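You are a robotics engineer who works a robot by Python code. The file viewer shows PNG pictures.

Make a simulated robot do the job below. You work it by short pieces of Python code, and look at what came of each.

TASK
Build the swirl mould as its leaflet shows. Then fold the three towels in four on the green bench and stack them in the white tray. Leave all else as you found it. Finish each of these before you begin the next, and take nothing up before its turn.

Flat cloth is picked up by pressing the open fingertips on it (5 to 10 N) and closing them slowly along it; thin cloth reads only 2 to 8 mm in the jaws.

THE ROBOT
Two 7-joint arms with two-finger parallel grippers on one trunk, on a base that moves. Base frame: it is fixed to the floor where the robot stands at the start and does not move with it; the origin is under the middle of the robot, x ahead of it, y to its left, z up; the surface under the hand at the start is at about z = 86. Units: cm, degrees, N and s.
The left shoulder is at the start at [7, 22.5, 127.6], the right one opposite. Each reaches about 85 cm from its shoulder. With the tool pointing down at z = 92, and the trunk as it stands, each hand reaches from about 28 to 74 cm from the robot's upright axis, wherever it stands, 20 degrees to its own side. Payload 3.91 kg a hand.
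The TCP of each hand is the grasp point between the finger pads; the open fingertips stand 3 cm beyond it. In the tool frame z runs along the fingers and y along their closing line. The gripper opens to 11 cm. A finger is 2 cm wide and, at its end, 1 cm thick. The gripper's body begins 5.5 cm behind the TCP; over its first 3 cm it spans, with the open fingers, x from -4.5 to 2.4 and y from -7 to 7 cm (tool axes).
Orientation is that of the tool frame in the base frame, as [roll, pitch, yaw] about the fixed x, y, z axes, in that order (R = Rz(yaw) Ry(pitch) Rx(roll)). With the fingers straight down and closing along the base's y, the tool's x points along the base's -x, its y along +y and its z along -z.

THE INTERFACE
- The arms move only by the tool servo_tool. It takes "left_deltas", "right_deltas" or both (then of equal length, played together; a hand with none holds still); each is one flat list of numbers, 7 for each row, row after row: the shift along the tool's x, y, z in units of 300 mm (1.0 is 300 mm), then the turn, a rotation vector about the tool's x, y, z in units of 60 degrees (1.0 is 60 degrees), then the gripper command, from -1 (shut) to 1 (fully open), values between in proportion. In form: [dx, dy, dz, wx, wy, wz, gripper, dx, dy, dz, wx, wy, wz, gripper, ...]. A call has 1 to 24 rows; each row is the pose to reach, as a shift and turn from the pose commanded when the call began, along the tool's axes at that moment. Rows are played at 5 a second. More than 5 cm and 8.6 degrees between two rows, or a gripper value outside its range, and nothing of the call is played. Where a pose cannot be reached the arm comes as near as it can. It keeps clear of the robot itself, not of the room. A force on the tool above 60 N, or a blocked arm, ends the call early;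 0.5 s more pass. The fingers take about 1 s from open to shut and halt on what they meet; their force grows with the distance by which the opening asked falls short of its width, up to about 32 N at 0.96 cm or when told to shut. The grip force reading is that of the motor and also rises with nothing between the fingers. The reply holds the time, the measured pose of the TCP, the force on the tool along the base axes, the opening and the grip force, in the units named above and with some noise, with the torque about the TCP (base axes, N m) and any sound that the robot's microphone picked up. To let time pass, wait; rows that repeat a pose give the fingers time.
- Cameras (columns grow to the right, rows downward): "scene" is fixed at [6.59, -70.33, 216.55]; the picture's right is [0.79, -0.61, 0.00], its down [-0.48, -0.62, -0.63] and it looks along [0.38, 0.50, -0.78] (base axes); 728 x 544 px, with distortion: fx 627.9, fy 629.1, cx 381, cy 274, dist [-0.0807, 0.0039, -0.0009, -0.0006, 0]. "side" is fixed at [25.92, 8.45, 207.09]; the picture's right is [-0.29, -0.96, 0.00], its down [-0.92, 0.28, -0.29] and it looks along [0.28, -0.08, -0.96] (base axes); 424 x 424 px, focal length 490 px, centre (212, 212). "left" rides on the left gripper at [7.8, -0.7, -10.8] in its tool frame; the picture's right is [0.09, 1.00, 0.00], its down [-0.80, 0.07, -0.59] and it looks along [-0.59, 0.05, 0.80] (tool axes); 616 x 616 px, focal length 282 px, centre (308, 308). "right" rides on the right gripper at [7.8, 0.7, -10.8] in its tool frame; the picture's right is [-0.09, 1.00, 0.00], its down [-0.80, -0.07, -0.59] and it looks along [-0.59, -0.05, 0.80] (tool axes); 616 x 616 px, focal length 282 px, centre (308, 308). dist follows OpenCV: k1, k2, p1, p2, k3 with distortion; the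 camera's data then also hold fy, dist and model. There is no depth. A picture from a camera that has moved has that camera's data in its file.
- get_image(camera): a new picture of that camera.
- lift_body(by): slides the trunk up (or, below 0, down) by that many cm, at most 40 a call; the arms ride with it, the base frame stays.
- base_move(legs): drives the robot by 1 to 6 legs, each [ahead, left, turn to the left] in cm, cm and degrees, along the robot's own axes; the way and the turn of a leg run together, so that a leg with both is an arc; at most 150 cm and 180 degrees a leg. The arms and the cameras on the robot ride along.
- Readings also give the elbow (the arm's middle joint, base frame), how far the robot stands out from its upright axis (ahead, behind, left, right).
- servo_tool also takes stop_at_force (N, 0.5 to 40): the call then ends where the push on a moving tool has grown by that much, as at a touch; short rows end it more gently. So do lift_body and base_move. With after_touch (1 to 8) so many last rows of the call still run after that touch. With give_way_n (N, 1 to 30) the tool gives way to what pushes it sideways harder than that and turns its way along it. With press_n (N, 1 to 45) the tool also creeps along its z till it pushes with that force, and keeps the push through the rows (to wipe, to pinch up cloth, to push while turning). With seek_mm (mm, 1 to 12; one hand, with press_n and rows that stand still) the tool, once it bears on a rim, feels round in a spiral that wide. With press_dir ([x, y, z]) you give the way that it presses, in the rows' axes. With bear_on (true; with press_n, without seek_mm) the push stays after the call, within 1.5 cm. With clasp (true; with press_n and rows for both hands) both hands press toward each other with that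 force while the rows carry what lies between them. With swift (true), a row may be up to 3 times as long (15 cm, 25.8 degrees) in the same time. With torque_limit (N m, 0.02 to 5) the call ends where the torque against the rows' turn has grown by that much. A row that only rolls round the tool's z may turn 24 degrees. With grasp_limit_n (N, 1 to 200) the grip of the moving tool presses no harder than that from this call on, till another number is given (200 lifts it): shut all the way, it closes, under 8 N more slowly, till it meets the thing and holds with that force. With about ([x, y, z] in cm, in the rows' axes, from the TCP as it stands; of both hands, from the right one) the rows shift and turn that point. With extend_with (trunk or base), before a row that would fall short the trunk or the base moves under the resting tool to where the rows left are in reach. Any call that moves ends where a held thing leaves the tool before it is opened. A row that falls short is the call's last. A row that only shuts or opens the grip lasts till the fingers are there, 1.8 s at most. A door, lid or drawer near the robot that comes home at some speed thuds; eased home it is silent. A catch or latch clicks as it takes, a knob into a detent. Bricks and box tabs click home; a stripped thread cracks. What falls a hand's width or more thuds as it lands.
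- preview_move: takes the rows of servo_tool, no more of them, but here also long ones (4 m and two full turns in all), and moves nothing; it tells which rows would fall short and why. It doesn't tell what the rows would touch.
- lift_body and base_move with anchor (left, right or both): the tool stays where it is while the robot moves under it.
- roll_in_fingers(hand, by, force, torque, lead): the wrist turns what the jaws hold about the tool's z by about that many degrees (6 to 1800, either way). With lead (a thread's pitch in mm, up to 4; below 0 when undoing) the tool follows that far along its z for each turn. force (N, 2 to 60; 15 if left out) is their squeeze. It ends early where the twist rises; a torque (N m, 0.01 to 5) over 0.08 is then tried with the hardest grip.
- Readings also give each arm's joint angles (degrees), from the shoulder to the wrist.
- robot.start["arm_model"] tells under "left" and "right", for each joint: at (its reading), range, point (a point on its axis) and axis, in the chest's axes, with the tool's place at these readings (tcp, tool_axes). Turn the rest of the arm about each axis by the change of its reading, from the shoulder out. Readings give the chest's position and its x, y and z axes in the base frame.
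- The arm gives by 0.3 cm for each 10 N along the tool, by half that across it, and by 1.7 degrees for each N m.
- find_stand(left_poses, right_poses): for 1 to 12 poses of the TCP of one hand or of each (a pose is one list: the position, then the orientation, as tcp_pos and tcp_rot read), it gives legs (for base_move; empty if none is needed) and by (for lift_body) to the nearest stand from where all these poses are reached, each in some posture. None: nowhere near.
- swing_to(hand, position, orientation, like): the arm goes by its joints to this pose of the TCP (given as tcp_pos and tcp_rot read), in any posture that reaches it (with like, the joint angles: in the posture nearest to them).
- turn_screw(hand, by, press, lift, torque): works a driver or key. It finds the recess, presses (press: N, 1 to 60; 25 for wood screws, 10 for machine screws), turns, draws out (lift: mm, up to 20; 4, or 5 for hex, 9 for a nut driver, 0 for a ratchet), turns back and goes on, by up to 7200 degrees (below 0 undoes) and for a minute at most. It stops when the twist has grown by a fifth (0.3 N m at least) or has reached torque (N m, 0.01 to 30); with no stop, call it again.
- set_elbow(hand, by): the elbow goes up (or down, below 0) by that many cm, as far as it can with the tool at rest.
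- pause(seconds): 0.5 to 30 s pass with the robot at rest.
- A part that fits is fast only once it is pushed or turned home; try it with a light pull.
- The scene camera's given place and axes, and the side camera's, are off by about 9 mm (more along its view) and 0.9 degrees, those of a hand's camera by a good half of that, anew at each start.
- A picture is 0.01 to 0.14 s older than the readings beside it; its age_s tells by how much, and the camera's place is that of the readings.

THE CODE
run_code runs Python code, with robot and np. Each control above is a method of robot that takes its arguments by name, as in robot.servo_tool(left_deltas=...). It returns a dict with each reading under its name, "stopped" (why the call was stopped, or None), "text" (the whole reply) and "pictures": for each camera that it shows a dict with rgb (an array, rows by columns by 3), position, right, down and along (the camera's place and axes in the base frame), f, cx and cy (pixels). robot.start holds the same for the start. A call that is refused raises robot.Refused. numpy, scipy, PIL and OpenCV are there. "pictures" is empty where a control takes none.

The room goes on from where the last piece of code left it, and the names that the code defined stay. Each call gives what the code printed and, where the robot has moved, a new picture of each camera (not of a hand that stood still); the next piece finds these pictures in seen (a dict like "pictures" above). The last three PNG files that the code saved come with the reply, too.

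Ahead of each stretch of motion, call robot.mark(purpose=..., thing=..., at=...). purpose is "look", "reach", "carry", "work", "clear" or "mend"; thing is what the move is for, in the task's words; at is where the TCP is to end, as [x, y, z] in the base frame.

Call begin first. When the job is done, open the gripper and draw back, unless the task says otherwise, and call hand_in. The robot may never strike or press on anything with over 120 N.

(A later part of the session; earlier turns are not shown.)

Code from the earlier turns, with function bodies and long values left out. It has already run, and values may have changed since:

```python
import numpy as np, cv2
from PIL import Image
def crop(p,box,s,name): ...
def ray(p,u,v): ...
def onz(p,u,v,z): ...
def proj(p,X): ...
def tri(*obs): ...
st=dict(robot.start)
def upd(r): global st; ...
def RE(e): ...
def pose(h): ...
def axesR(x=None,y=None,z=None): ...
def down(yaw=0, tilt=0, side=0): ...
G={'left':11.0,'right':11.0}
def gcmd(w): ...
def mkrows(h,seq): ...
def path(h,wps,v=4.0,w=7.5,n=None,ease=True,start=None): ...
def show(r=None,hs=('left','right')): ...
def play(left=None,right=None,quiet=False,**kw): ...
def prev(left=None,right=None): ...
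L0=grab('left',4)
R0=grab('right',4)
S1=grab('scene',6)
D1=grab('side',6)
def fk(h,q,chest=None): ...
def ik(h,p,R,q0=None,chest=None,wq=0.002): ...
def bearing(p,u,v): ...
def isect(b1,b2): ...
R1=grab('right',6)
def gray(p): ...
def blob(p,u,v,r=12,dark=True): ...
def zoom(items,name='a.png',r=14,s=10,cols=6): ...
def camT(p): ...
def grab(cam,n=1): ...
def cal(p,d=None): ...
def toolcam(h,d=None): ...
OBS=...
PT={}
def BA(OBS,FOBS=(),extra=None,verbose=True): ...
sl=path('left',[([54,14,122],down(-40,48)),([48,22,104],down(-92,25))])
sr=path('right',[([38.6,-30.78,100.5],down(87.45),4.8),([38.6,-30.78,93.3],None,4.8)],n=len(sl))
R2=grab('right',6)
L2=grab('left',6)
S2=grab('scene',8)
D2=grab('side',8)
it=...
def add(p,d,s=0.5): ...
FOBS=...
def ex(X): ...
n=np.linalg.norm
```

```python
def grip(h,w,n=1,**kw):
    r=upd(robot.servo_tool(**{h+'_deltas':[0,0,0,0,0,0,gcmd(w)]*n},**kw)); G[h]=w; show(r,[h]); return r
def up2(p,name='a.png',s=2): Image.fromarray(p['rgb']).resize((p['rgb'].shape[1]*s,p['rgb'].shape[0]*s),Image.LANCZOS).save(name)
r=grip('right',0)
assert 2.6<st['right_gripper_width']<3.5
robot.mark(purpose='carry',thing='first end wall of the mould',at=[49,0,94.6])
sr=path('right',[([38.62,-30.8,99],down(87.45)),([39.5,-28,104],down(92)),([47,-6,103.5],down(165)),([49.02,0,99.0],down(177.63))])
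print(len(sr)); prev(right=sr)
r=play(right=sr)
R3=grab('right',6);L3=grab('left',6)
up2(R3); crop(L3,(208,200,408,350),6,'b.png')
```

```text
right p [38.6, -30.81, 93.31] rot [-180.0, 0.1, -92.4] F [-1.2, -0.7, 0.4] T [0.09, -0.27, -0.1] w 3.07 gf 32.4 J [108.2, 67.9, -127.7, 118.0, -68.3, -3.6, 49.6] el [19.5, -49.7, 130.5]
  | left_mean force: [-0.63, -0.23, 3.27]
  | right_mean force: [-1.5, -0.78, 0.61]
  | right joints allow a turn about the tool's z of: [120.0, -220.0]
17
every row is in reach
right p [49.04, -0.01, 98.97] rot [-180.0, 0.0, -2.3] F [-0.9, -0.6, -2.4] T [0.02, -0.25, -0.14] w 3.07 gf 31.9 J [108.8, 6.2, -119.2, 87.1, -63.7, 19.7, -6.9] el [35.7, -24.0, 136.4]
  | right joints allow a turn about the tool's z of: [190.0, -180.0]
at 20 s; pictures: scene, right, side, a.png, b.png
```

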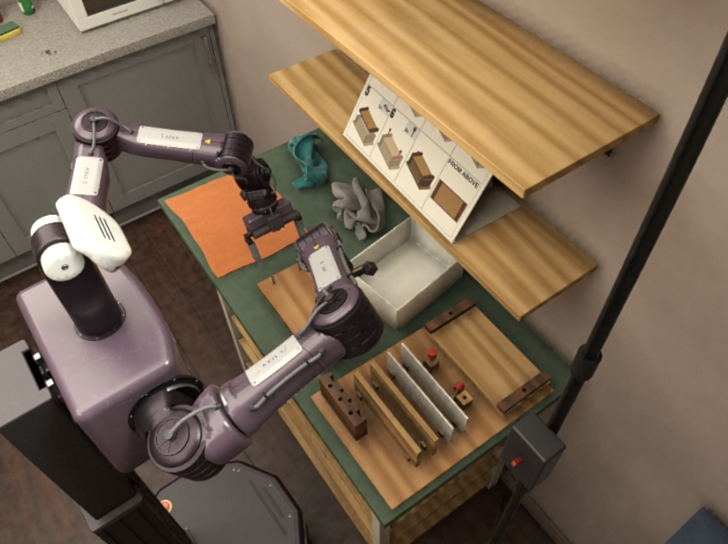

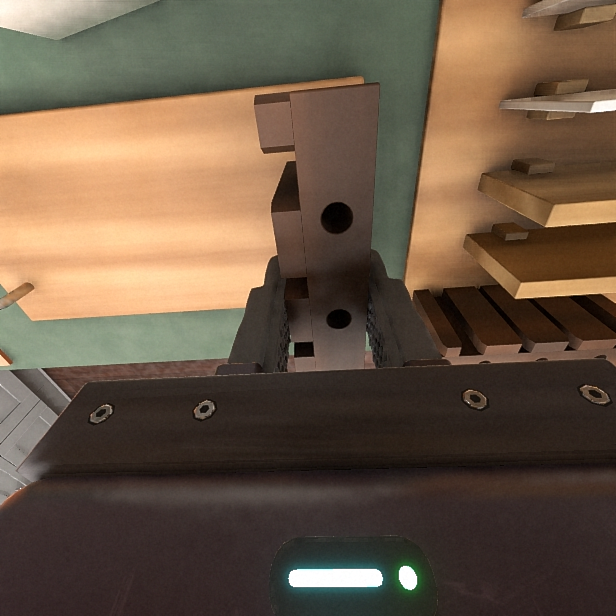

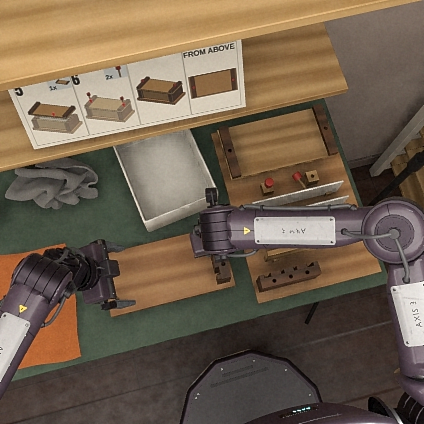

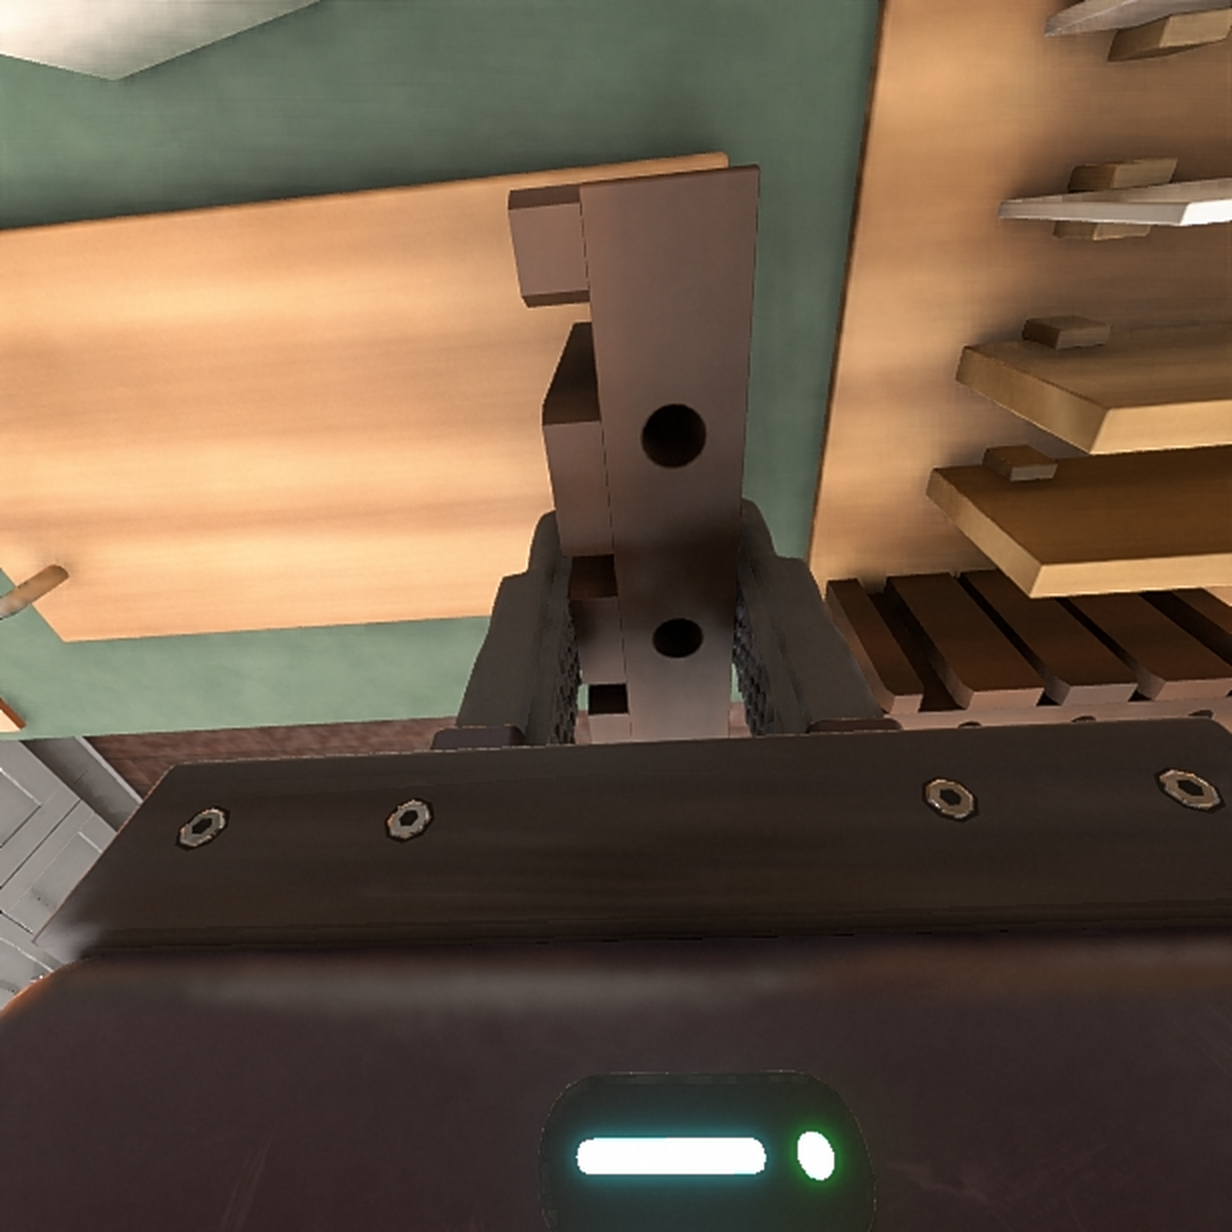

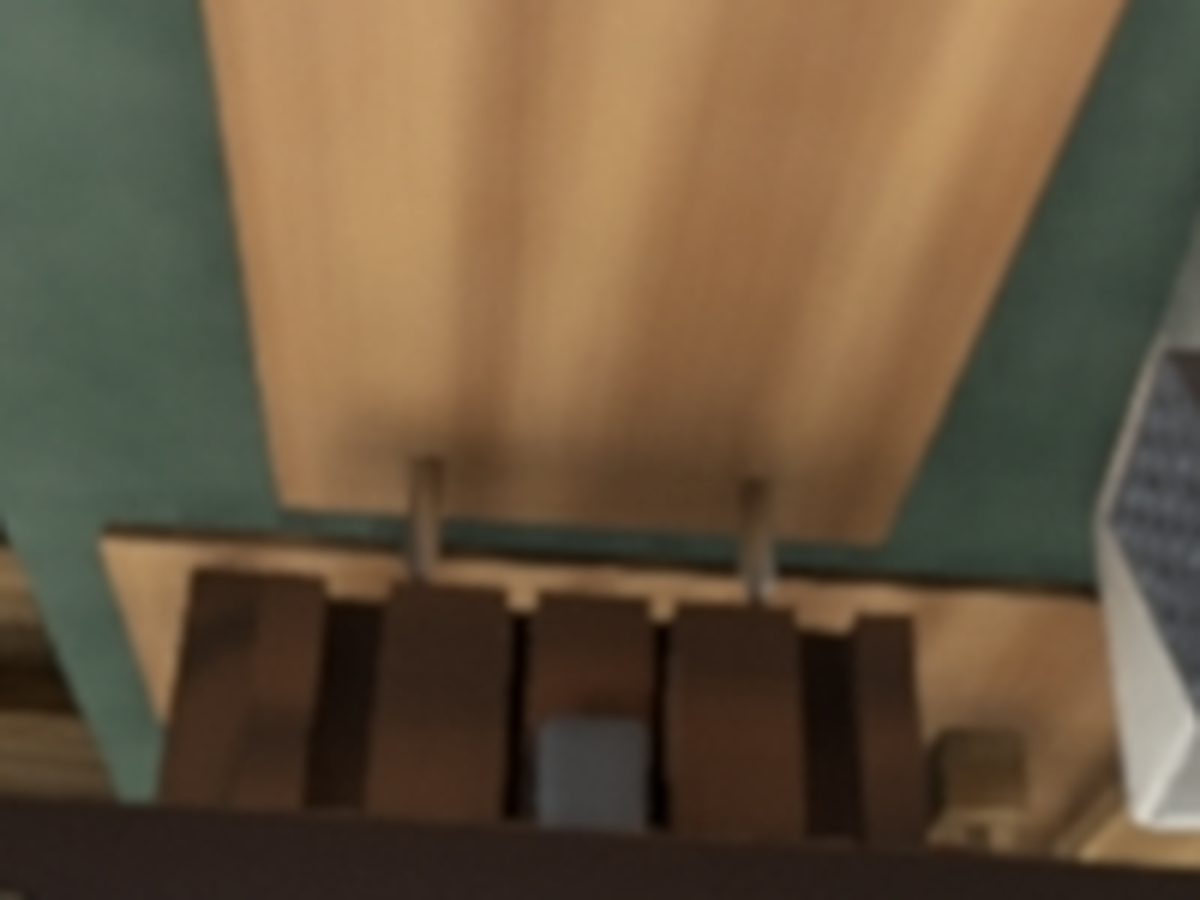

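```python
c=cal(R3)
for k in ('bFR','bNL','pNL'): print(k,proj(c,PT[k]))
ztop=94.18+ (R3['tcp'][0][2]-93.29)
for uv,rr in (((337,218),22),((339,319),18)):
    b=blob(R3,*uv,rr); print(np.array(b),onz(c,b[0],b[1],ztop))
print(R3['tcp'][0],R3['tcp'][1].as_euler('xyz',degrees=True))
print('pins',PT['pFR'],(PT['pFR']+PT['pNR'])/2)
zoom([(R3,*proj(c,PT['bFR'])),(R3,*proj(c,PT['bNL'])),(R3,*proj(c,PT['pNL']*[1,1,0]+[0,0,87.79]))],r=14,s=12)
# edges of base in this view
for uv in ((0,115.3),(150,99.5),(340,78),(40,320),(240,308.3)): print(uv,onz(c,*uv,87.79))
cl=cal(L3)
for uv in ((208+326/6,200+578/6),(208+393/6,200+583/6),(208+506/6,200+590/6),(208+540/6,200+593/6),(208+650/6,200+600/6),(208+678/6,200+603/6),(208+795/6,200+608/6),(208+858/6,200+614/6)):
    o,d=ray(cl,*uv); print(o+d*(1.55-o[1])/d[1])
```

```text
bFR [364.34  74.58]
bNL [ 32.55 319.76]
pNL [ -1.73 305.35]
[336.99 218.15  31.18  32.92] [52.91 -0.65 99.86]
[338.97 318.9   19.63  24.6 ] [48.94 -0.49 99.86]
[49.04 -0.01 98.97] [180.    0.   -2.3]
pins [52.99 -0.68 90.91] [49.01 -0.51 90.92]
(0, 115.3) [57.46 18.76 87.79]
(150, 99.5) [57.08  9.27 87.79]
(340, 78) [56.69 -1.94 87.79]
(40, 320) [42.29 27.4  87.79]
(240, 308.3) [41.44  8.04 87.79]
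[43.16  1.55 92.31]
[44.63  1.55 92.36]
[47.11  1.55 92.4 ]
[47.85  1.55 92.43]
[50.27  1.55 92.48]
[50.89  1.55 92.52]
[53.47  1.55 92.51]
[54.85  1.55 92.59]
at 20 s; pictures: a.png
```

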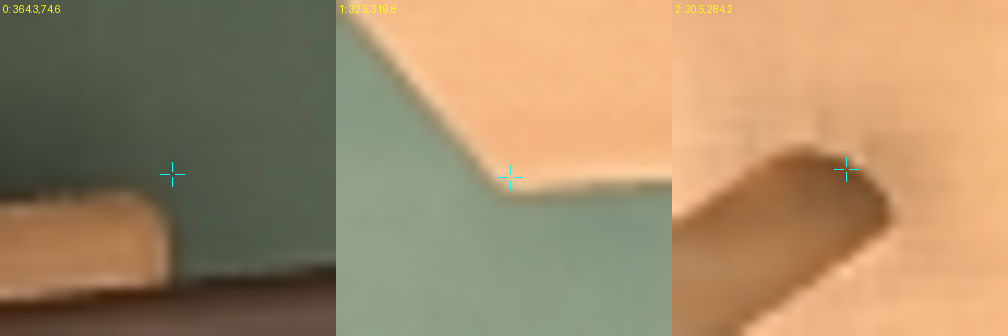

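```python
sr=path('right',[([49.06,-0.03,94.2],down(177.65))],v=0.6,ease=False)
r=play(right=sr,stop_at_force=10)
R4=grab('right',4);L4=grab('left',4)
crop(L4,(208,200,408,350),6,'b.png')
```

```text
right p [49.09, 0.01, 94.49] rot [-180.0, 0.0, -2.2] F [0.2, 0.1, 5.4] T [0.09, -0.04, 0.01] w 3.07 gf 31.5 J [103.5, 4.8, -121.7, 84.2, -60.7, 16.2, -7.9] el [36.5, -23.3, 133.7]
  | right joints allow a turn about the tool's z of: [190.0, -180.0]
at 22 s; pictures: scene, right, side, b.png
```

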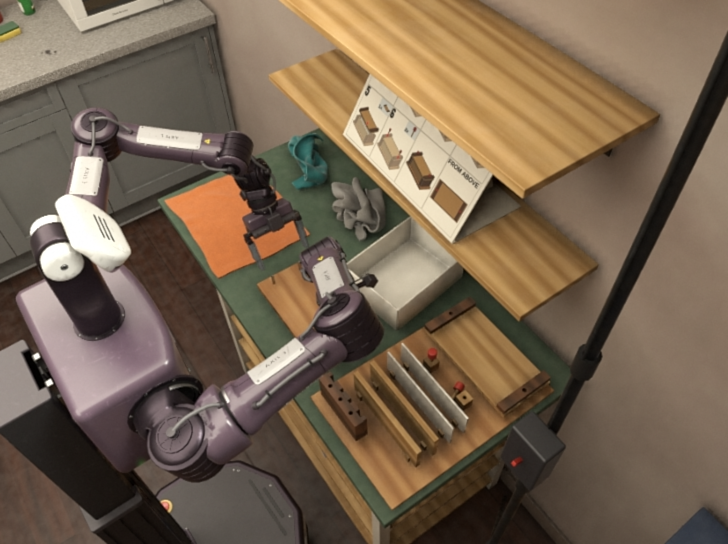

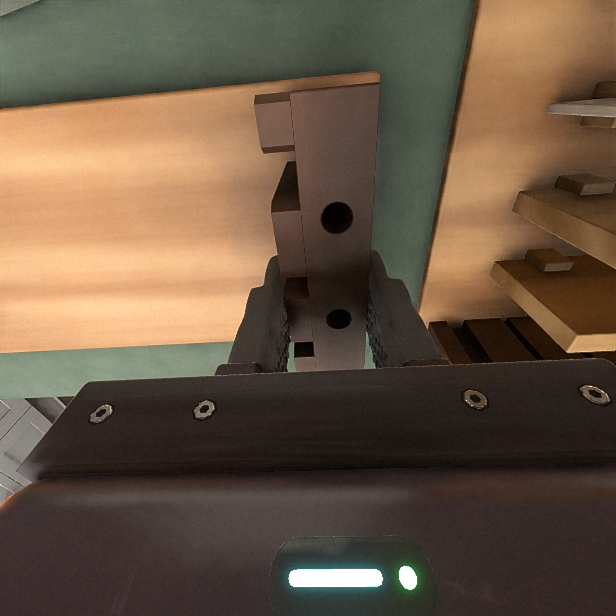

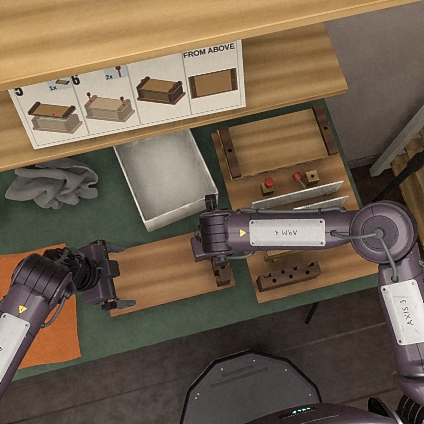

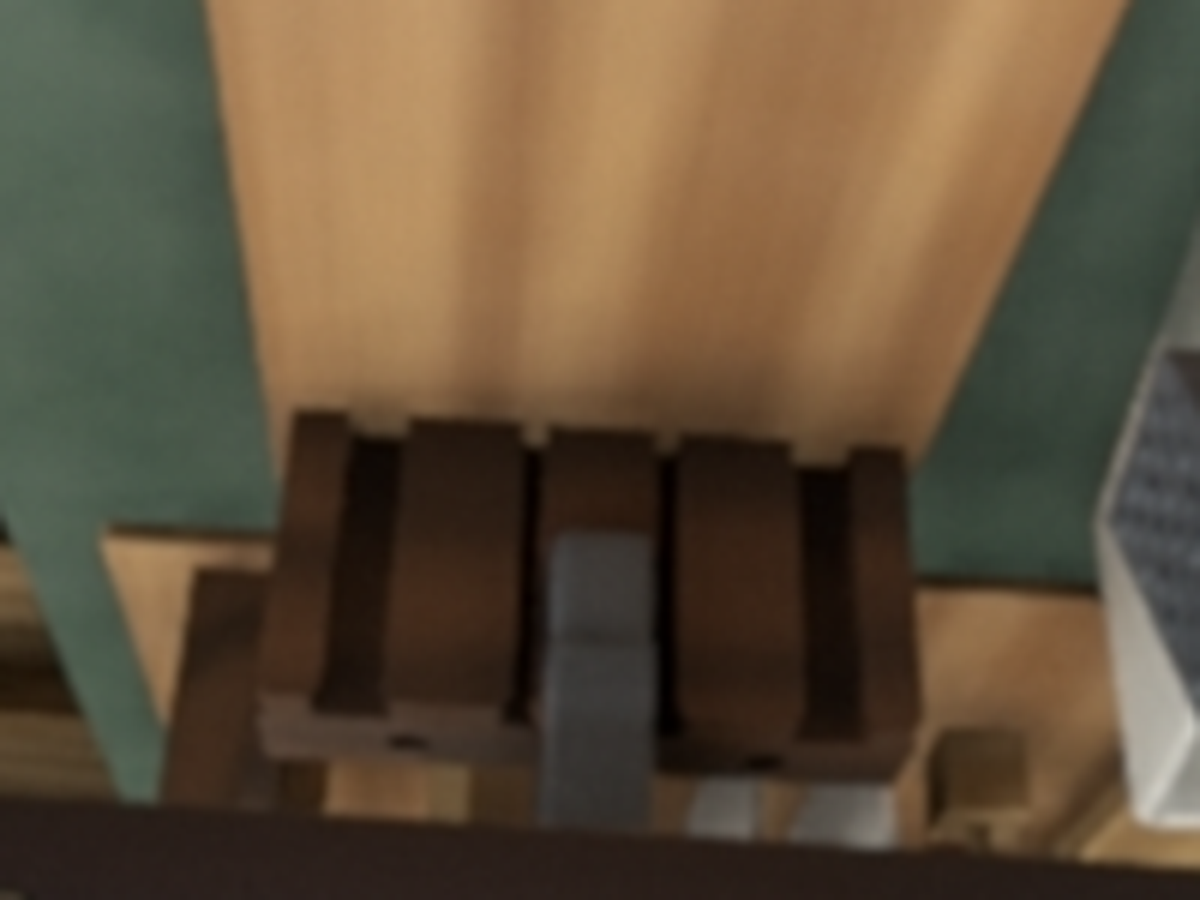

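```python
robot.mark(purpose='clear',thing='first end wall of the mould',at=[45,-33,106])
r=grip('right',5.0)
sr=path('right',[([49.08,0,101],down(177.6),5.0),([48.5,-6,105],down(165),5.0),([45,-33,105],down(87.6),3.4)])
print(len(sr)); prev(right=sr)
r=play(right=sr)
R5=grab('right',6); L5=grab('left',6); D5=grab('side',6); S5=grab('scene',6)
w2=PT['hE']+0.5*np.array([np.cos(np.radians(-2.3)),np.sin(np.radians(-2.3)),0]); print(w2)
robot.mark(purpose='reach',thing='second end wall of the mould',at=[w2[0],w2[1],93.3])
sl=path('left',[([44,3,106],down(-92.3,10),7),([w2[0],w2[1]+1.5,102.5],down(-92.3),4.8),([w2[0],w2[1],99],down(-92.3),4.8)])
print(len(sl)); prev(left=sl)
r=play(left=sl)
L6=grab('left',6); R6=grab('right',4); up2(L6); up2(R5,'b.png')
```

```text
right p [49.14, -0.05, 94.39] rot [179.9, 0.1, -2.2] F [-0.9, -1.2, -0.3] T [0.18, -0.15, 0.0] w 4.98 gf 0.0 J [103.5, 4.7, -121.7, 84.1, -60.8, 16.2, -7.9] el [36.5, -23.3, 133.6]
  | left_mean force: [-0.67, -1.39, 3.59]
  | right_mean force: [-0.92, -0.97, 0.31]
  | right joints allow a turn about the tool's z of: [190.0, -180.0]
16
every row is in reach
right p [44.77, -32.95, 104.82] rot [-179.7, 0.1, -92.4] F [-0.1, -0.6, 0.7] T [0.09, 0.09, -0.09] w 3.38 gf 0.0 J [124.8, 62.7, -126.3, 108.7, -80.3, 12.6, 44.6] el [20.1, -48.4, 135.3]
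  | right joints allow a turn about the tool's z of: [120.0, -220.0]
[ 39.21 -15.03  94.17]
12
every row is in reach
left p [39.3, -14.95, 98.9] rot [-179.8, 0.0, 87.6] F [0.6, 0.4, 0.5] T [-0.1, -0.05, -0.03] w 4.9 gf 0.0 J [107.1, -16.2, -111.6, 80.9, -66.2, 20.2, 95.9] el [34.3, 12.4, 135.2]
  | left joints allow a turn about the tool's z of: [40.0, -80.0]
at 31 s; pictures: scene, right, left, side, a.png, b.png
```

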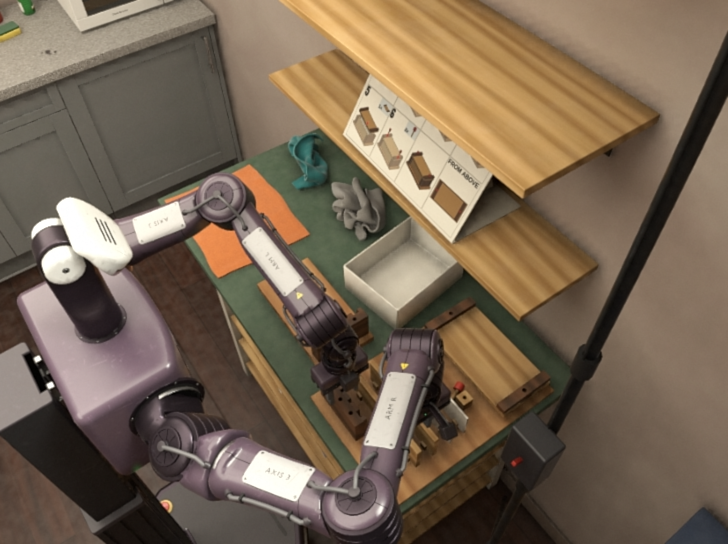

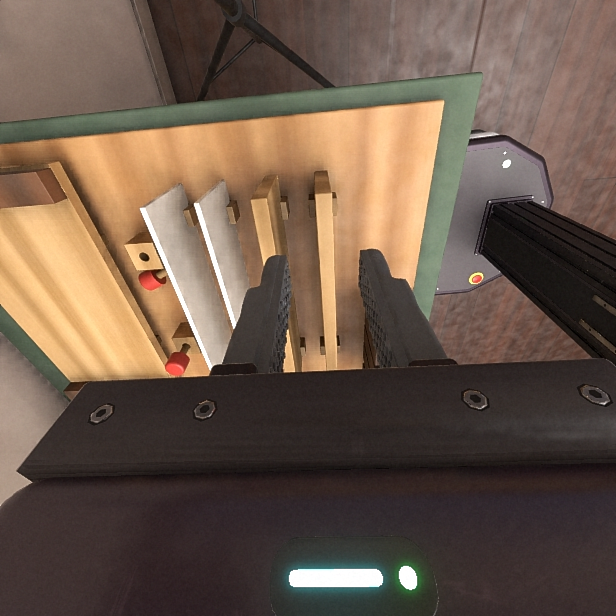

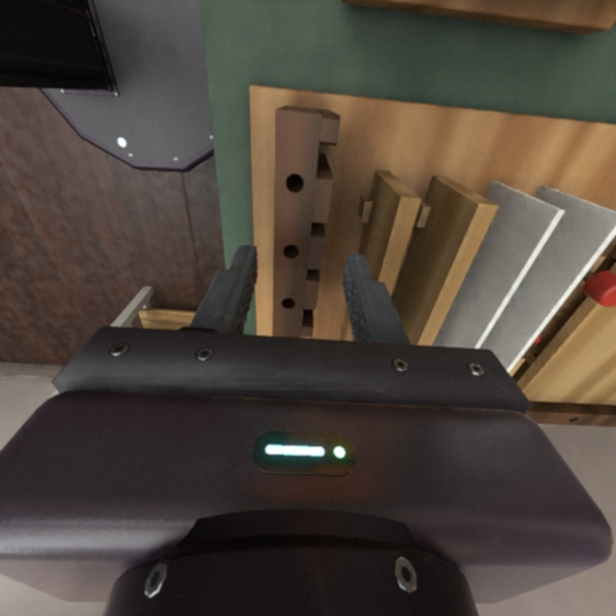

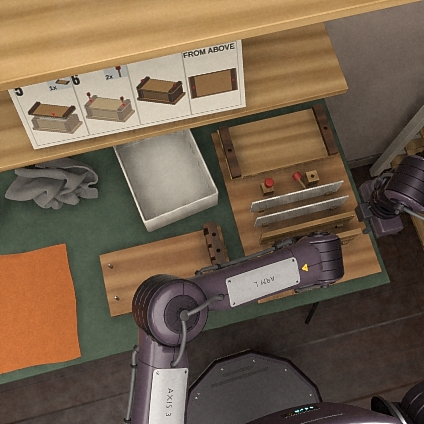

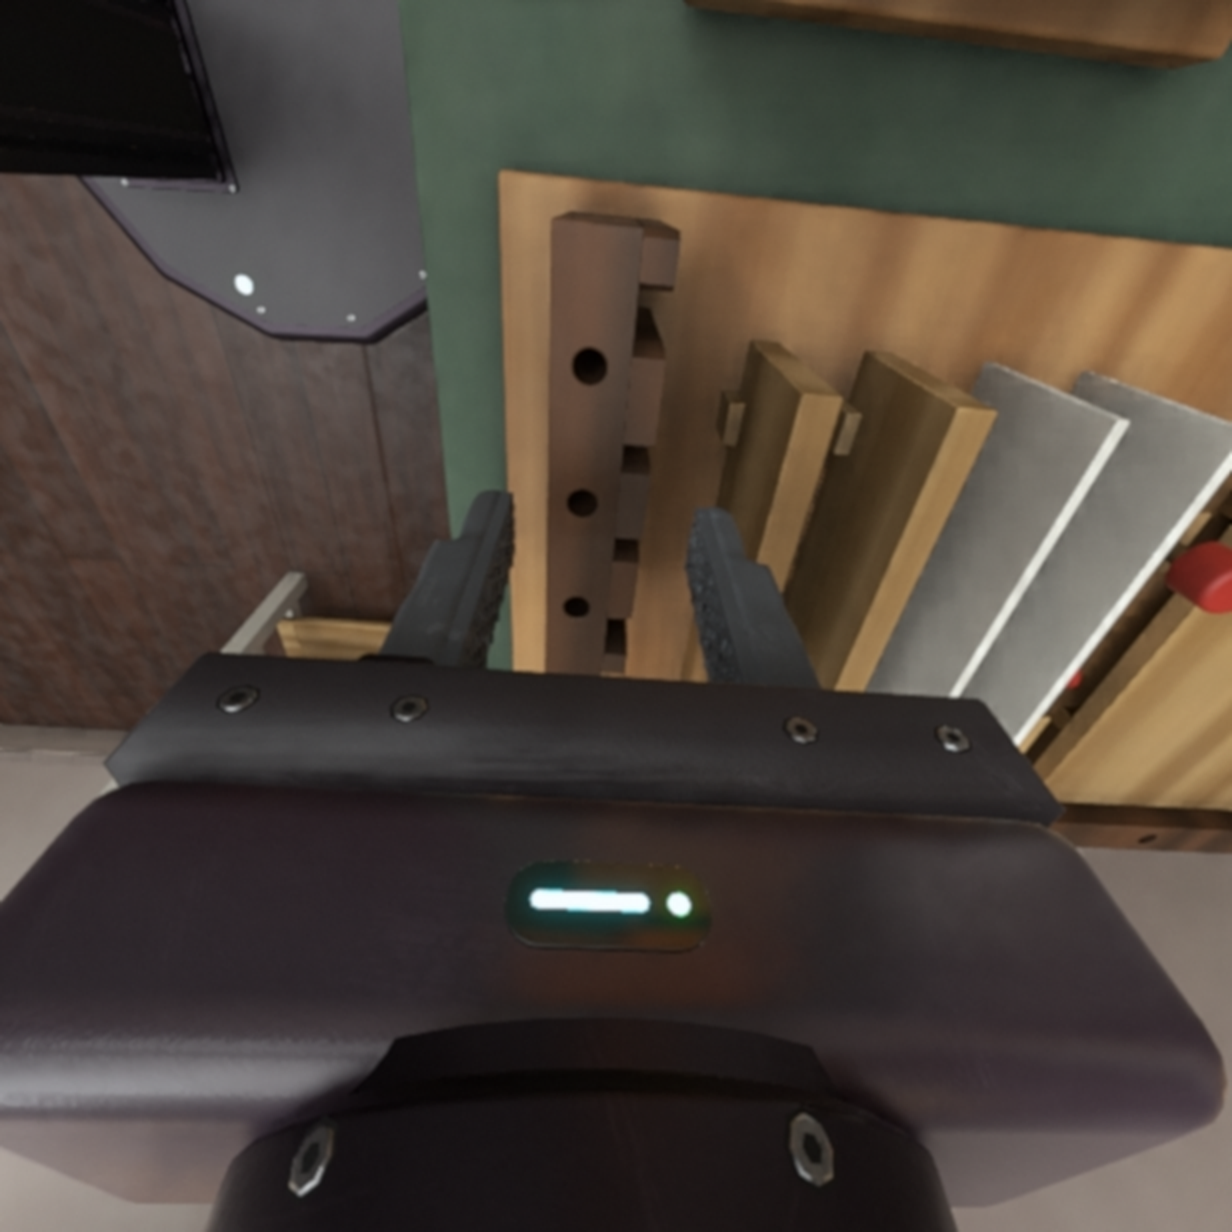

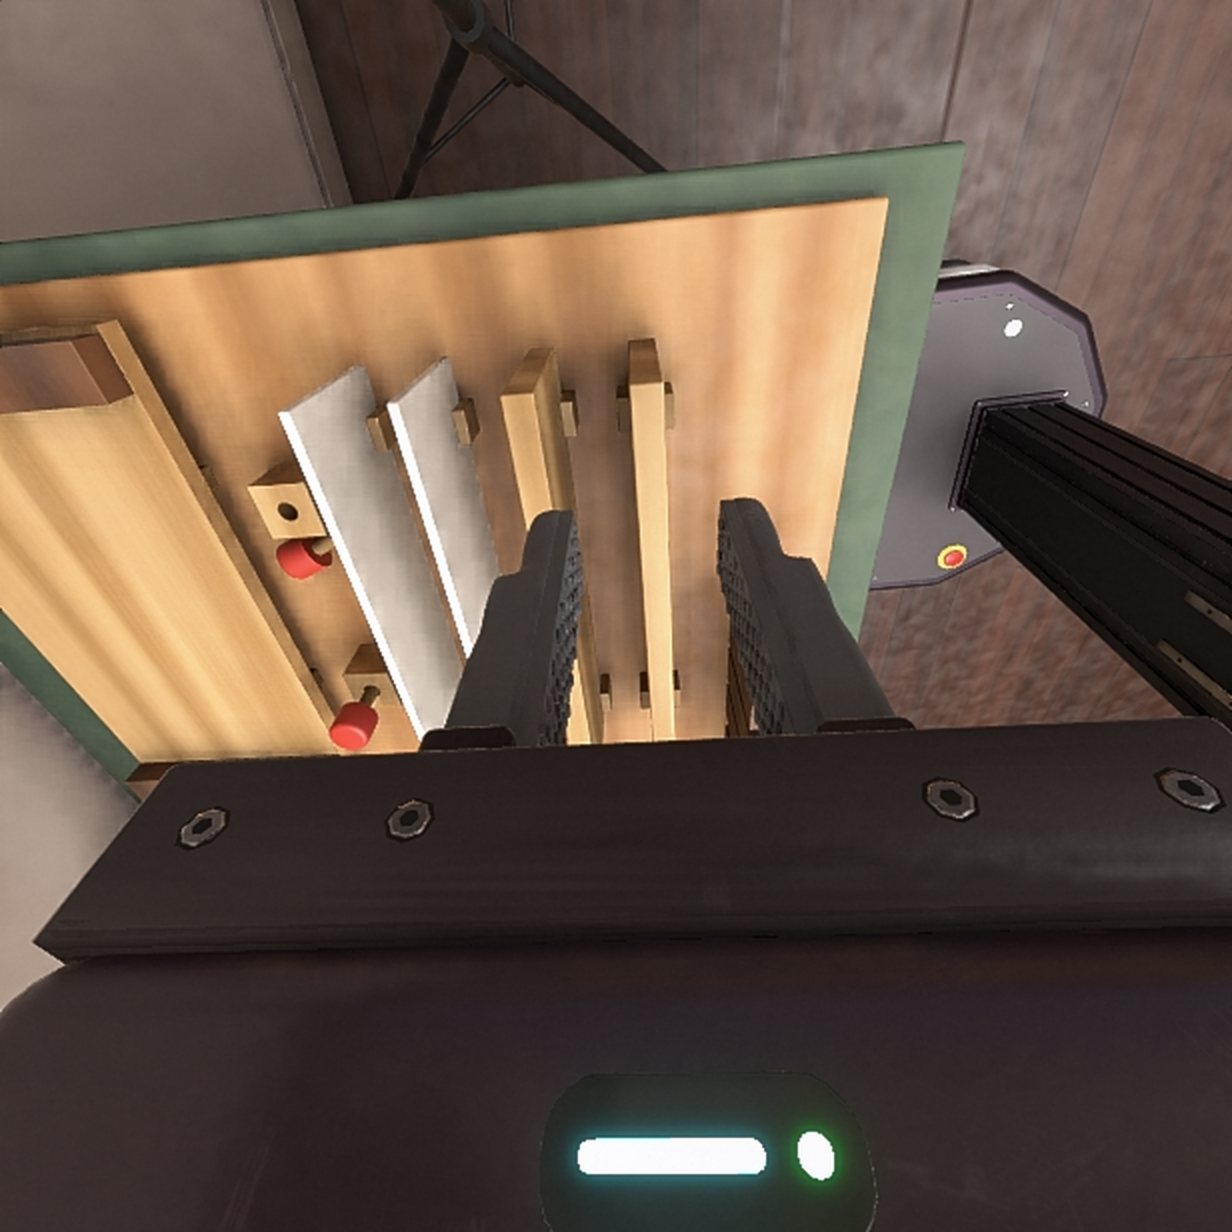

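```python
c=cal(L6); print(L6['tcp'][0],L6['position'])
for k,uv,rr in (('hF',(295,183),14),('hE',(291,251.5),12),('hD',(288,303.5),11)):
    b=blob(L6,*uv,rr); print(k,np.array(b),onz(c,b[0],b[1],94.18),PT[k]); add(L6,{k:b[:2]},0.3)
it=[(L6,250,85),(L6,401.5,197),(L6,421,198.5),(L6,478,203),(L6,499,205),(L6,561,211),
    (R0,571,220.5),(R0,565.5,234),(R0,545.5,271),(R0,541,282),(R0,616,69),(R1,351,353.5),
    (R5,443.5,99),(R5,482,70.5),(R5,331,190),(R5,315.5,191.5),(R5,266,197),(R5,250.5,198),(R5,197,202.5),(R5,143,207),
    (R3,516,298),(R3,520.5,282),(R3,547,226.5),(R3,553,205),(R3,591,112),(R3,594,101),(R4,564,351),(R4,577,334)]
zoom(it,r=12,s=10)
```

```text
[ 39.3  -14.95  98.9 ] [ 39.02  -7.22 109.75]
hF [294.92 183.16  17.46  18.47] [ 38.87 -10.99  94.18] [ 38.84 -11.01  94.18]
hE [291.26 251.51  13.58  15.38] [ 38.72 -14.94  94.18] [ 38.71 -15.01  94.17]
hD [288.47 303.53  10.25  13.04] [ 38.56 -18.9   94.18] [ 38.55 -18.99  94.18]
at 31 s; pictures: a.png
```

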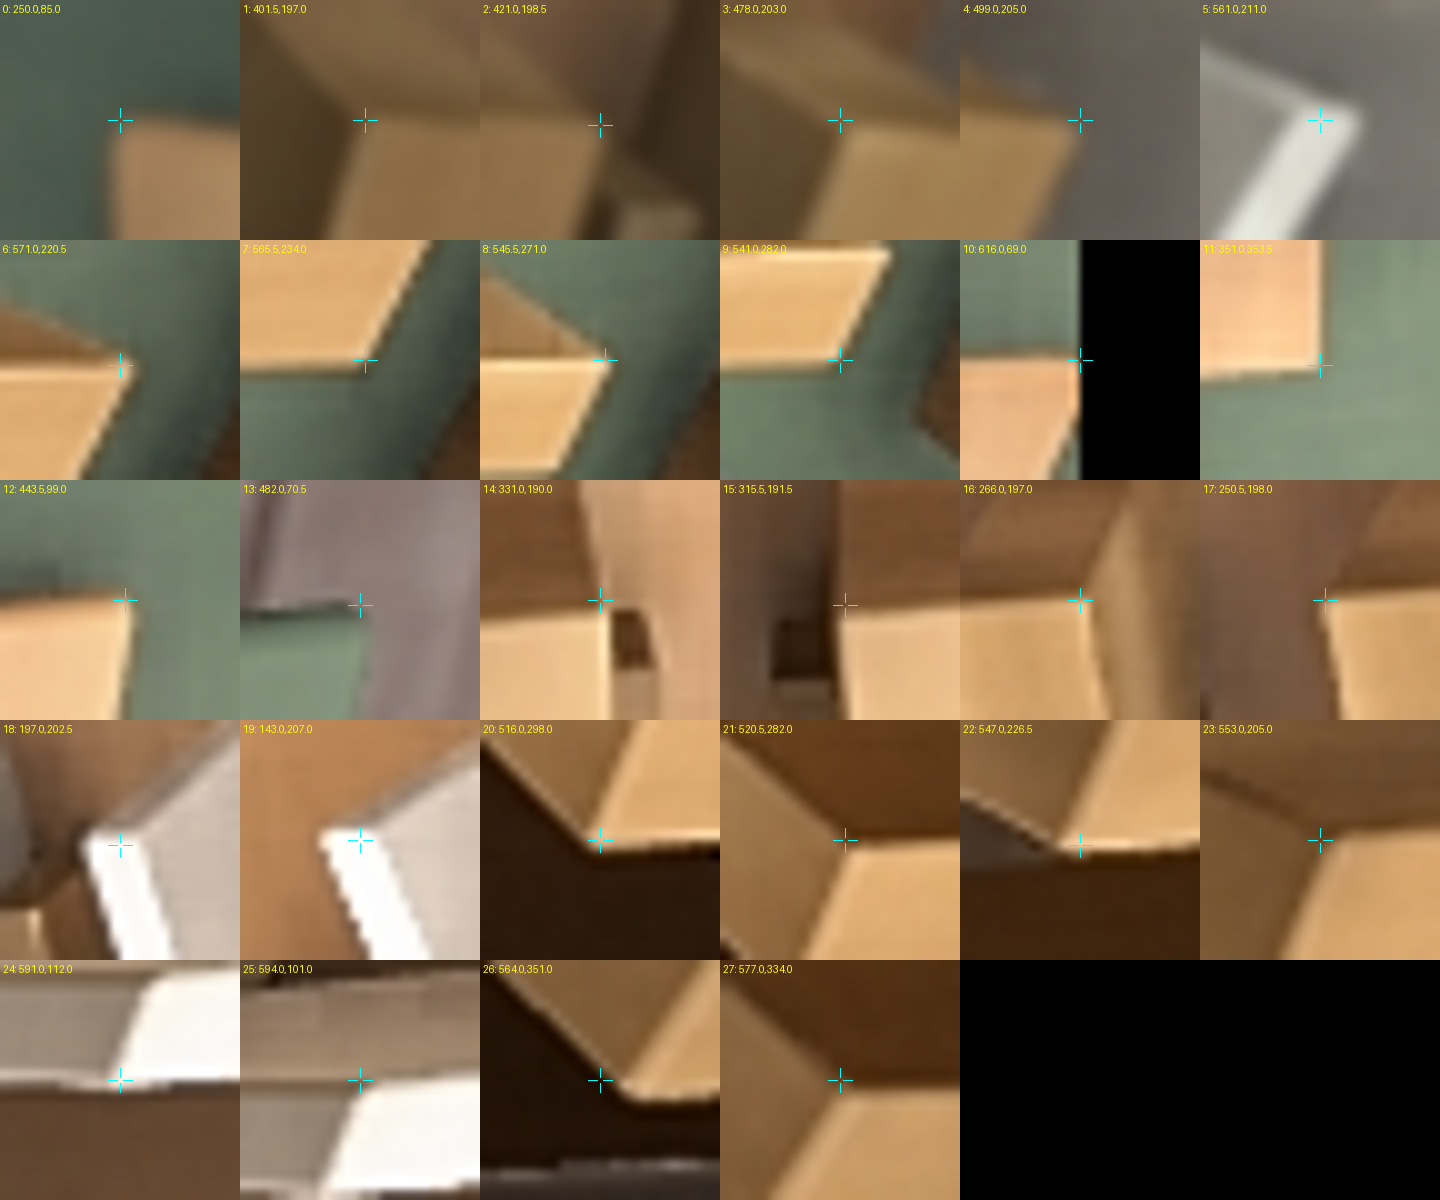

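```python
add(L6,dict(boardL=(249.3,85),s1nL=(400.5,196.3),s1fL=(421.8,197.8),s2nL=(478.5,203.3),s2fL=(499.3,205.2),d1L=(562.8,210)),0.7)
add(R0,dict(s1nL=(572.8,220.3),s1fL=(565.3,234.8),s2nL=(546.3,270.7),s2fL=(540.5,282.8)),0.6)
add(R1,dict(boardL=(351.3,353.7)))
add(R5,dict(board=(444.5,98.2),bench=(482.8,70.3),s1n=(331.8,191),s1f=(314.8,192.8),s2n=(266.7,196.8),s2f=(250.2,198),d1=(196.2,201),d2=(141.8,205.9)))
add(R3,dict(s1nL=(514.5,299),s1fL=(520.6,282.7),s2nL=(544.8,227.3),s2fL=(553.8,204.7),d1L=(591.8,107)),0.8)
add(R3,dict(bFR=(364,75.9),bNL=(31.5,321)))
add(R4,dict(s1nL=(565.7,353),s1fL=(576.5,334.8)),1.0)
s=BA(OBS,FOBS,ex)
print(n(PT['hA']-PT['hC']),n(PT['pNL']-PT['pNR']),PT['pNL']-PT['pNR'],PT['pFR']-PT['pNR'])
for a in ('s1n','s1f','s2n','s2f','d1'): print(a,PT[a+'L']-PT[a],n(PT[a+'L']-PT[a]))
```

```text
left [ 0.29  0.38 -0.35 -0.25  0.33  0.17] sd [0.06 0.06 0.08 0.13 0.13 0.11]
right [-0.72 -0.03  1.61 -0.   -0.14 -0.75] sd [0.04 0.04 0.06 0.1  0.08 0.08]
scene [ 0.05  0.05 -0.09 -0.14  0.13  0.05] sd [0.51 0.5  0.35 0.19 0.19 0.19]
side [ 0.04  0.06 -0.06 -0.07  0.17 -0.27] sd [0.48 0.52 0.25 0.26 0.23 0.12]
hA [ 37.9  -34.74  94.14] sd [0.03 0.03 0.07]
hB [ 38.06 -30.74  94.14] sd [0.03 0.03 0.07]
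hC [ 38.21 -26.76  94.14] sd [0.03 0.03 0.07]
hD [ 38.52 -18.98  94.14] sd [0.03 0.03 0.07]
hE [ 38.67 -14.99  94.14] sd [0.03 0.03 0.07]
bench [ 31.18 -40.09  85.32] sd [0.06 0.05 0.15]
board [ 34.28 -38.69  86.47] sd [0.05 0.04 0.15]
w1or [ 36.7  -37.86  94.14] sd [0.04 0.04 0.07]
w1ol [ 37.25 -23.55  94.14] sd [0.03 0.04 0.07]
s1n [ 43.83 -34.72  94.07] sd [0.04 0.04 0.09]
s1f [ 44.98 -34.78  94.13] sd [0.04 0.04 0.09]
s2n [ 48.33 -34.89  94.11] sd [0.05 0.04 0.09]
s2f [ 49.47 -34.94  94.13] sd [0.06 0.04 0.13]
d1 [ 53.38 -35.12  93.91] sd [0.09 0.04 0.14]
d2 [ 57.41 -35.25  93.9 ] sd [0.12 0.05 0.15]
pNR [44.98 -0.33 90.97] sd [0.04 0.04 0.07]
pNL [46.04 25.53 90.97] sd [0.05 0.06 0.07]
pFR [52.95 -0.66 90.96] sd [0.04 0.04 0.07]
pFL [54.02 25.2  90.97] sd [0.06 0.06 0.07]
bNR [41.13 -2.69 87.83] sd [0.05 0.04 0.07]
bNL [42.33 28.17 87.83] sd [0.06 0.06 0.07]
bFR [56.65 -3.29 87.83] sd [0.04 0.04 0.07]
bFL [57.85 27.57 87.82] sd [0.06 0.06 0.07]
hF [ 38.82 -10.99  94.14] sd [0.03 0.04 0.07]
boardL [35.46 -6.79 86.49] sd [0.05 0.06 0.14]
s1nL [ 44.7  -11.43  94.1 ] sd [0.04 0.04 0.07]
s1fL [ 45.88 -11.45  94.08] sd [0.04 0.04 0.07]
s2nL [ 49.19 -11.61  94.08] sd [0.04 0.04 0.07]
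s2fL [ 50.37 -11.63  94.1 ] sd [0.04 0.04 0.07]
d1L [ 54.29 -11.79  93.9 ] sd [0.04 0.05 0.08]
rms 0.426341467482744 finger res [ 0.2   0.41  0.38  0.49 -0.65  0.34 -0.85  0.12  0.26  0.19  0.26  0.73
 -0.82  0.26  1.18  0.17  1.46  0.23 -0.07 -0.03  0.01 -0.22]
7.985111585490844 25.88534988280364 [ 1.06 25.86  0.01] [ 7.98 -0.33 -0.01]
s1n [ 0.87 23.29  0.02] 23.301403310737275
s1f [ 0.91 23.33 -0.05] 23.348526413206645
s2n [ 0.86 23.28 -0.03] 23.29184633756872
s2f [ 0.9  23.31 -0.03] 23.324759284467348
d1 [ 0.91 23.34 -0.01] 23.354936519417134
at 31 s; pictures: none, as the robot has not moved
```

```python
def refresh():
    pass
r=play(left=path('left',[([39.17,-15.01,93.3],down(-92.25),4.8)],v=2.0))
L7=grab('left',4)
r=grip('left',0)
assert 2.8<st['left_gripper_width']<3.4
L8=grab('left',4)
robot.mark(purpose='carry',thing='second end wall of the mould',at=[50,24.9,94.5])
sl=path('left',[([39.17,-15.0,99.5],down(-92.25)),([39.8,-11,104.3],down(-95)),([45,8,104.5],down(-135)),([49.5,22.5,102],down(-178)),([50.01,24.87,99],down(-182.37))])
print(len(sl)); prev(left=sl)
r=play(left=sl)
L9=grab('left',6); up2(L9)
```

```text
left p [39.16, -15.07, 93.26] rot [-179.9, -0.1, 87.9] F [0.2, -0.6, 1.6] T [0.17, -0.17, 0.11] w 4.9 gf 0.0 J [99.9, -18.5, -116.3, 77.2, -63.0, 15.3, 95.2] el [34.6, 11.3, 131.6]
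  | left joints allow a turn about the tool's z of: [20.0, -90.0]
left p [39.16, -15.05, 93.27] rot [-180.0, -0.2, 87.9] F [-0.2, -0.9, 1.9] T [0.34, -0.24, 0.03] w 3.07 gf 31.6 J [100.0, -18.5, -116.3, 77.3, -63.1, 15.3, 95.2] el [34.6, 11.3, 131.6]
  | left_mean force: [-0.24, -0.75, 1.92]
  | right_mean force: [0.48, 0.33, -0.13]
  | left joints allow a turn about the tool's z of: [20.0, -90.0]
17
every row is in reach
left p [49.89, 24.92, 98.96] rot [-179.7, 0.0, -2.3] F [0.1, 0.4, -1.3] T [-0.03, -0.05, 0.1] w 3.07 gf 32.6 J [113.2, 43.6, -126.6, 98.9, -67.7, 12.9, -39.7] el [28.5, 42.0, 135.61]
  | left joints allow a turn about the tool's z of: [140.0, -210.0]
at 38 s; pictures: scene, left, side, a.png
```

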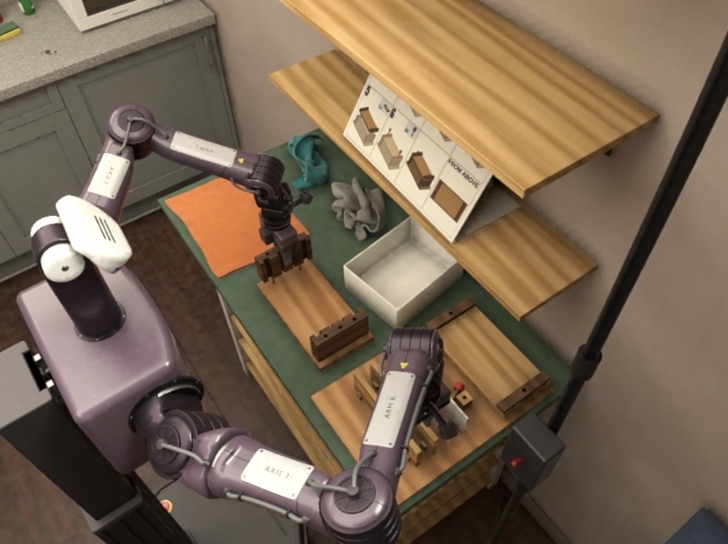

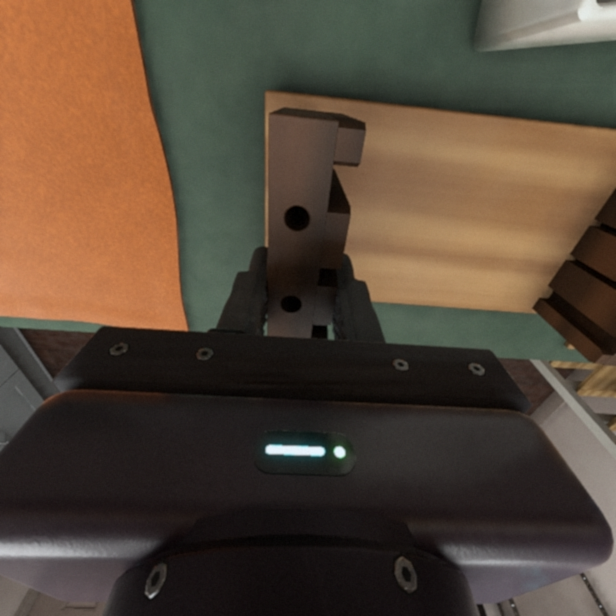

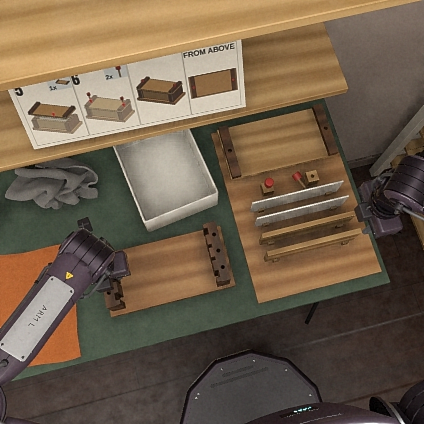

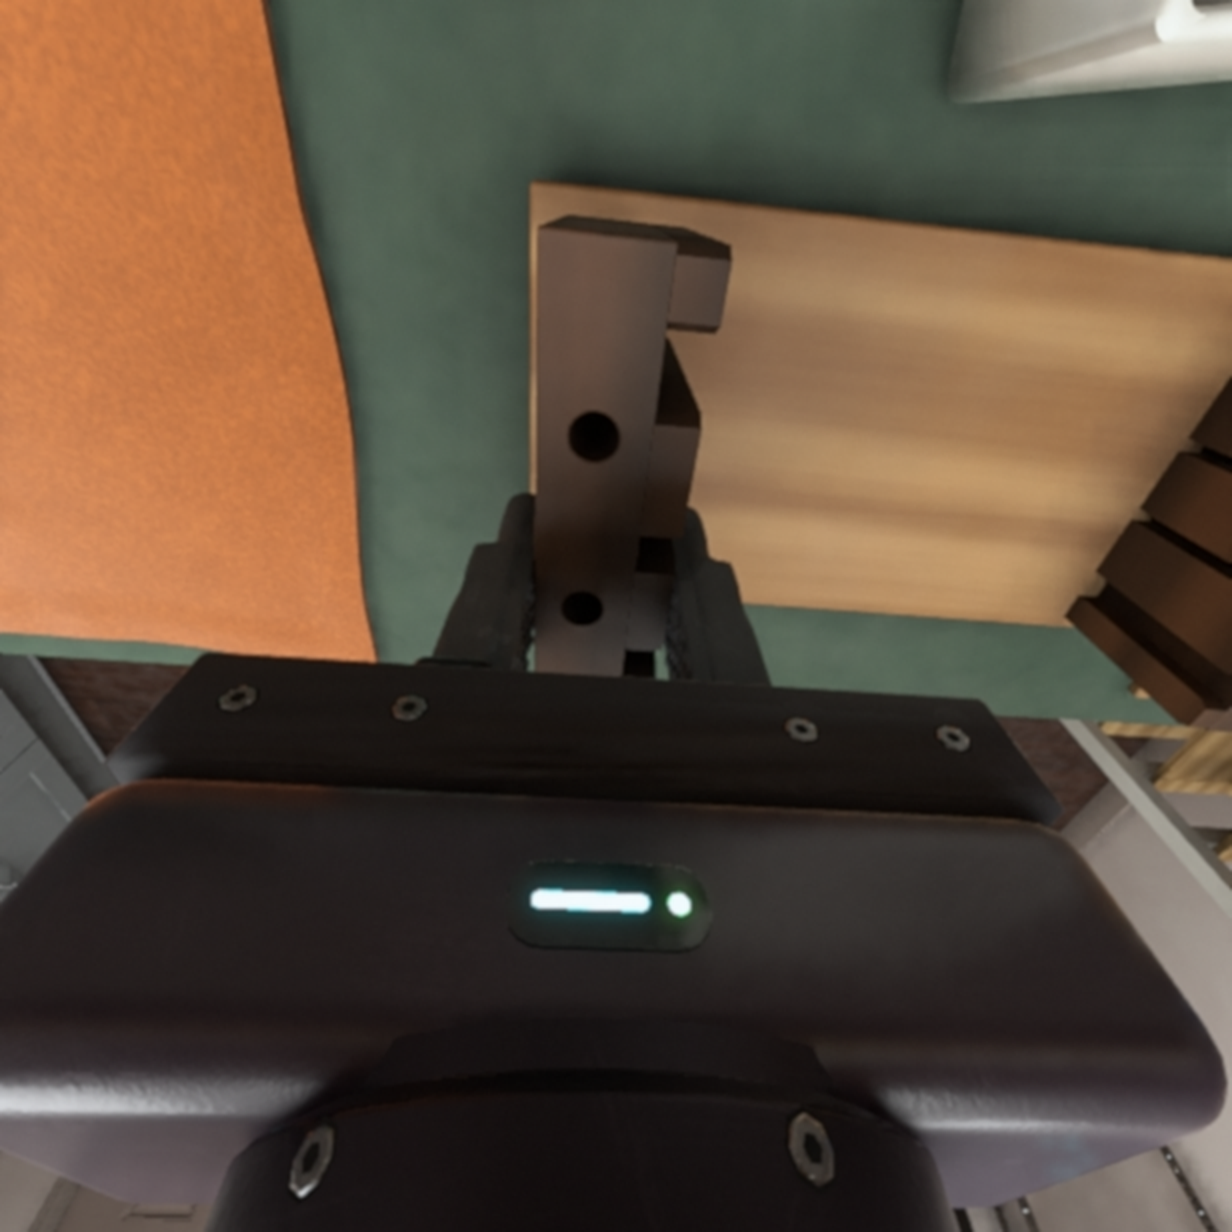

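```python
c=cal(L9)
print(proj(c,PT['bFL']),PT['bFL'])
ztop=94.14+ (L9['tcp'][0][2]-93.27)
for uv,rr in (((297,218),18),((291,304),15)):
    b=blob(L9,*uv,rr); print(np.array(b),onz(c,b[0],b[1],ztop))
print('pins',PT['pFL'],(PT['pFL']+PT['pNL'])/2)
zoom([(L9,*proj(c,PT['bFL'])),(L9,265,91),(L9,265.3,200),(L9,600,127),(L9,500,310.5)],r=14,s=10)
for uv in ((265,91),(265.3,200),(600,127),(500,310.5)): print(uv,onz(c,*uv,87.83))
```

```text
[265.58  91.1 ] [57.85 27.57 87.82]
[297.18 218.6   24.61  25.57] [53.98 25.1  99.83]
[291.11 303.84  16.64  20.09] [50.02 25.28 99.83]
pins [54.02 25.2  90.97] [50.03 25.37 90.97]
(265, 91) [57.85 27.6  87.83]
(265.3, 200) [51.14 27.86 87.83]
(600, 127) [57.03  5.15 87.83]
(500, 310.5) [41.51  4.8  87.83]
at 38 s; pictures: a.png
```

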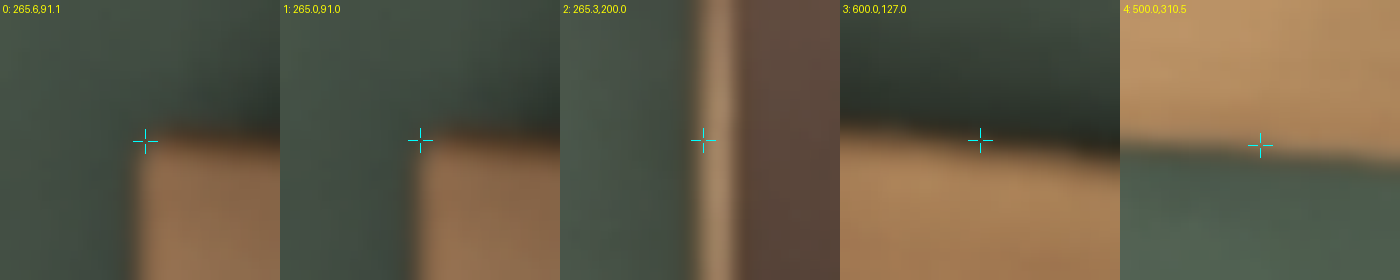

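```python
sl=path('left',[([49.87,25.03,98.3],down(-182.35)),([49.87,25.03,94.2],None)],v=0.6,ease=False)
r=play(left=sl,stop_at_force=10)
L10=grab('left',4)
```

```text
left p [49.9, 24.97, 94.45] rot [180.0, -0.1, -2.2] F [2.2, 3.6, 4.3] T [0.06, 0.13, 0.03] w 3.07 gf 31.9 J [107.2, 42.8, -127.5, 96.4, -63.0, 9.5, -40.4] el [29.4, 41.7, 133.3]
  | left joints allow a turn about the tool's z of: [140.0, -220.0]
at 41 s; pictures: scene, left, side
```

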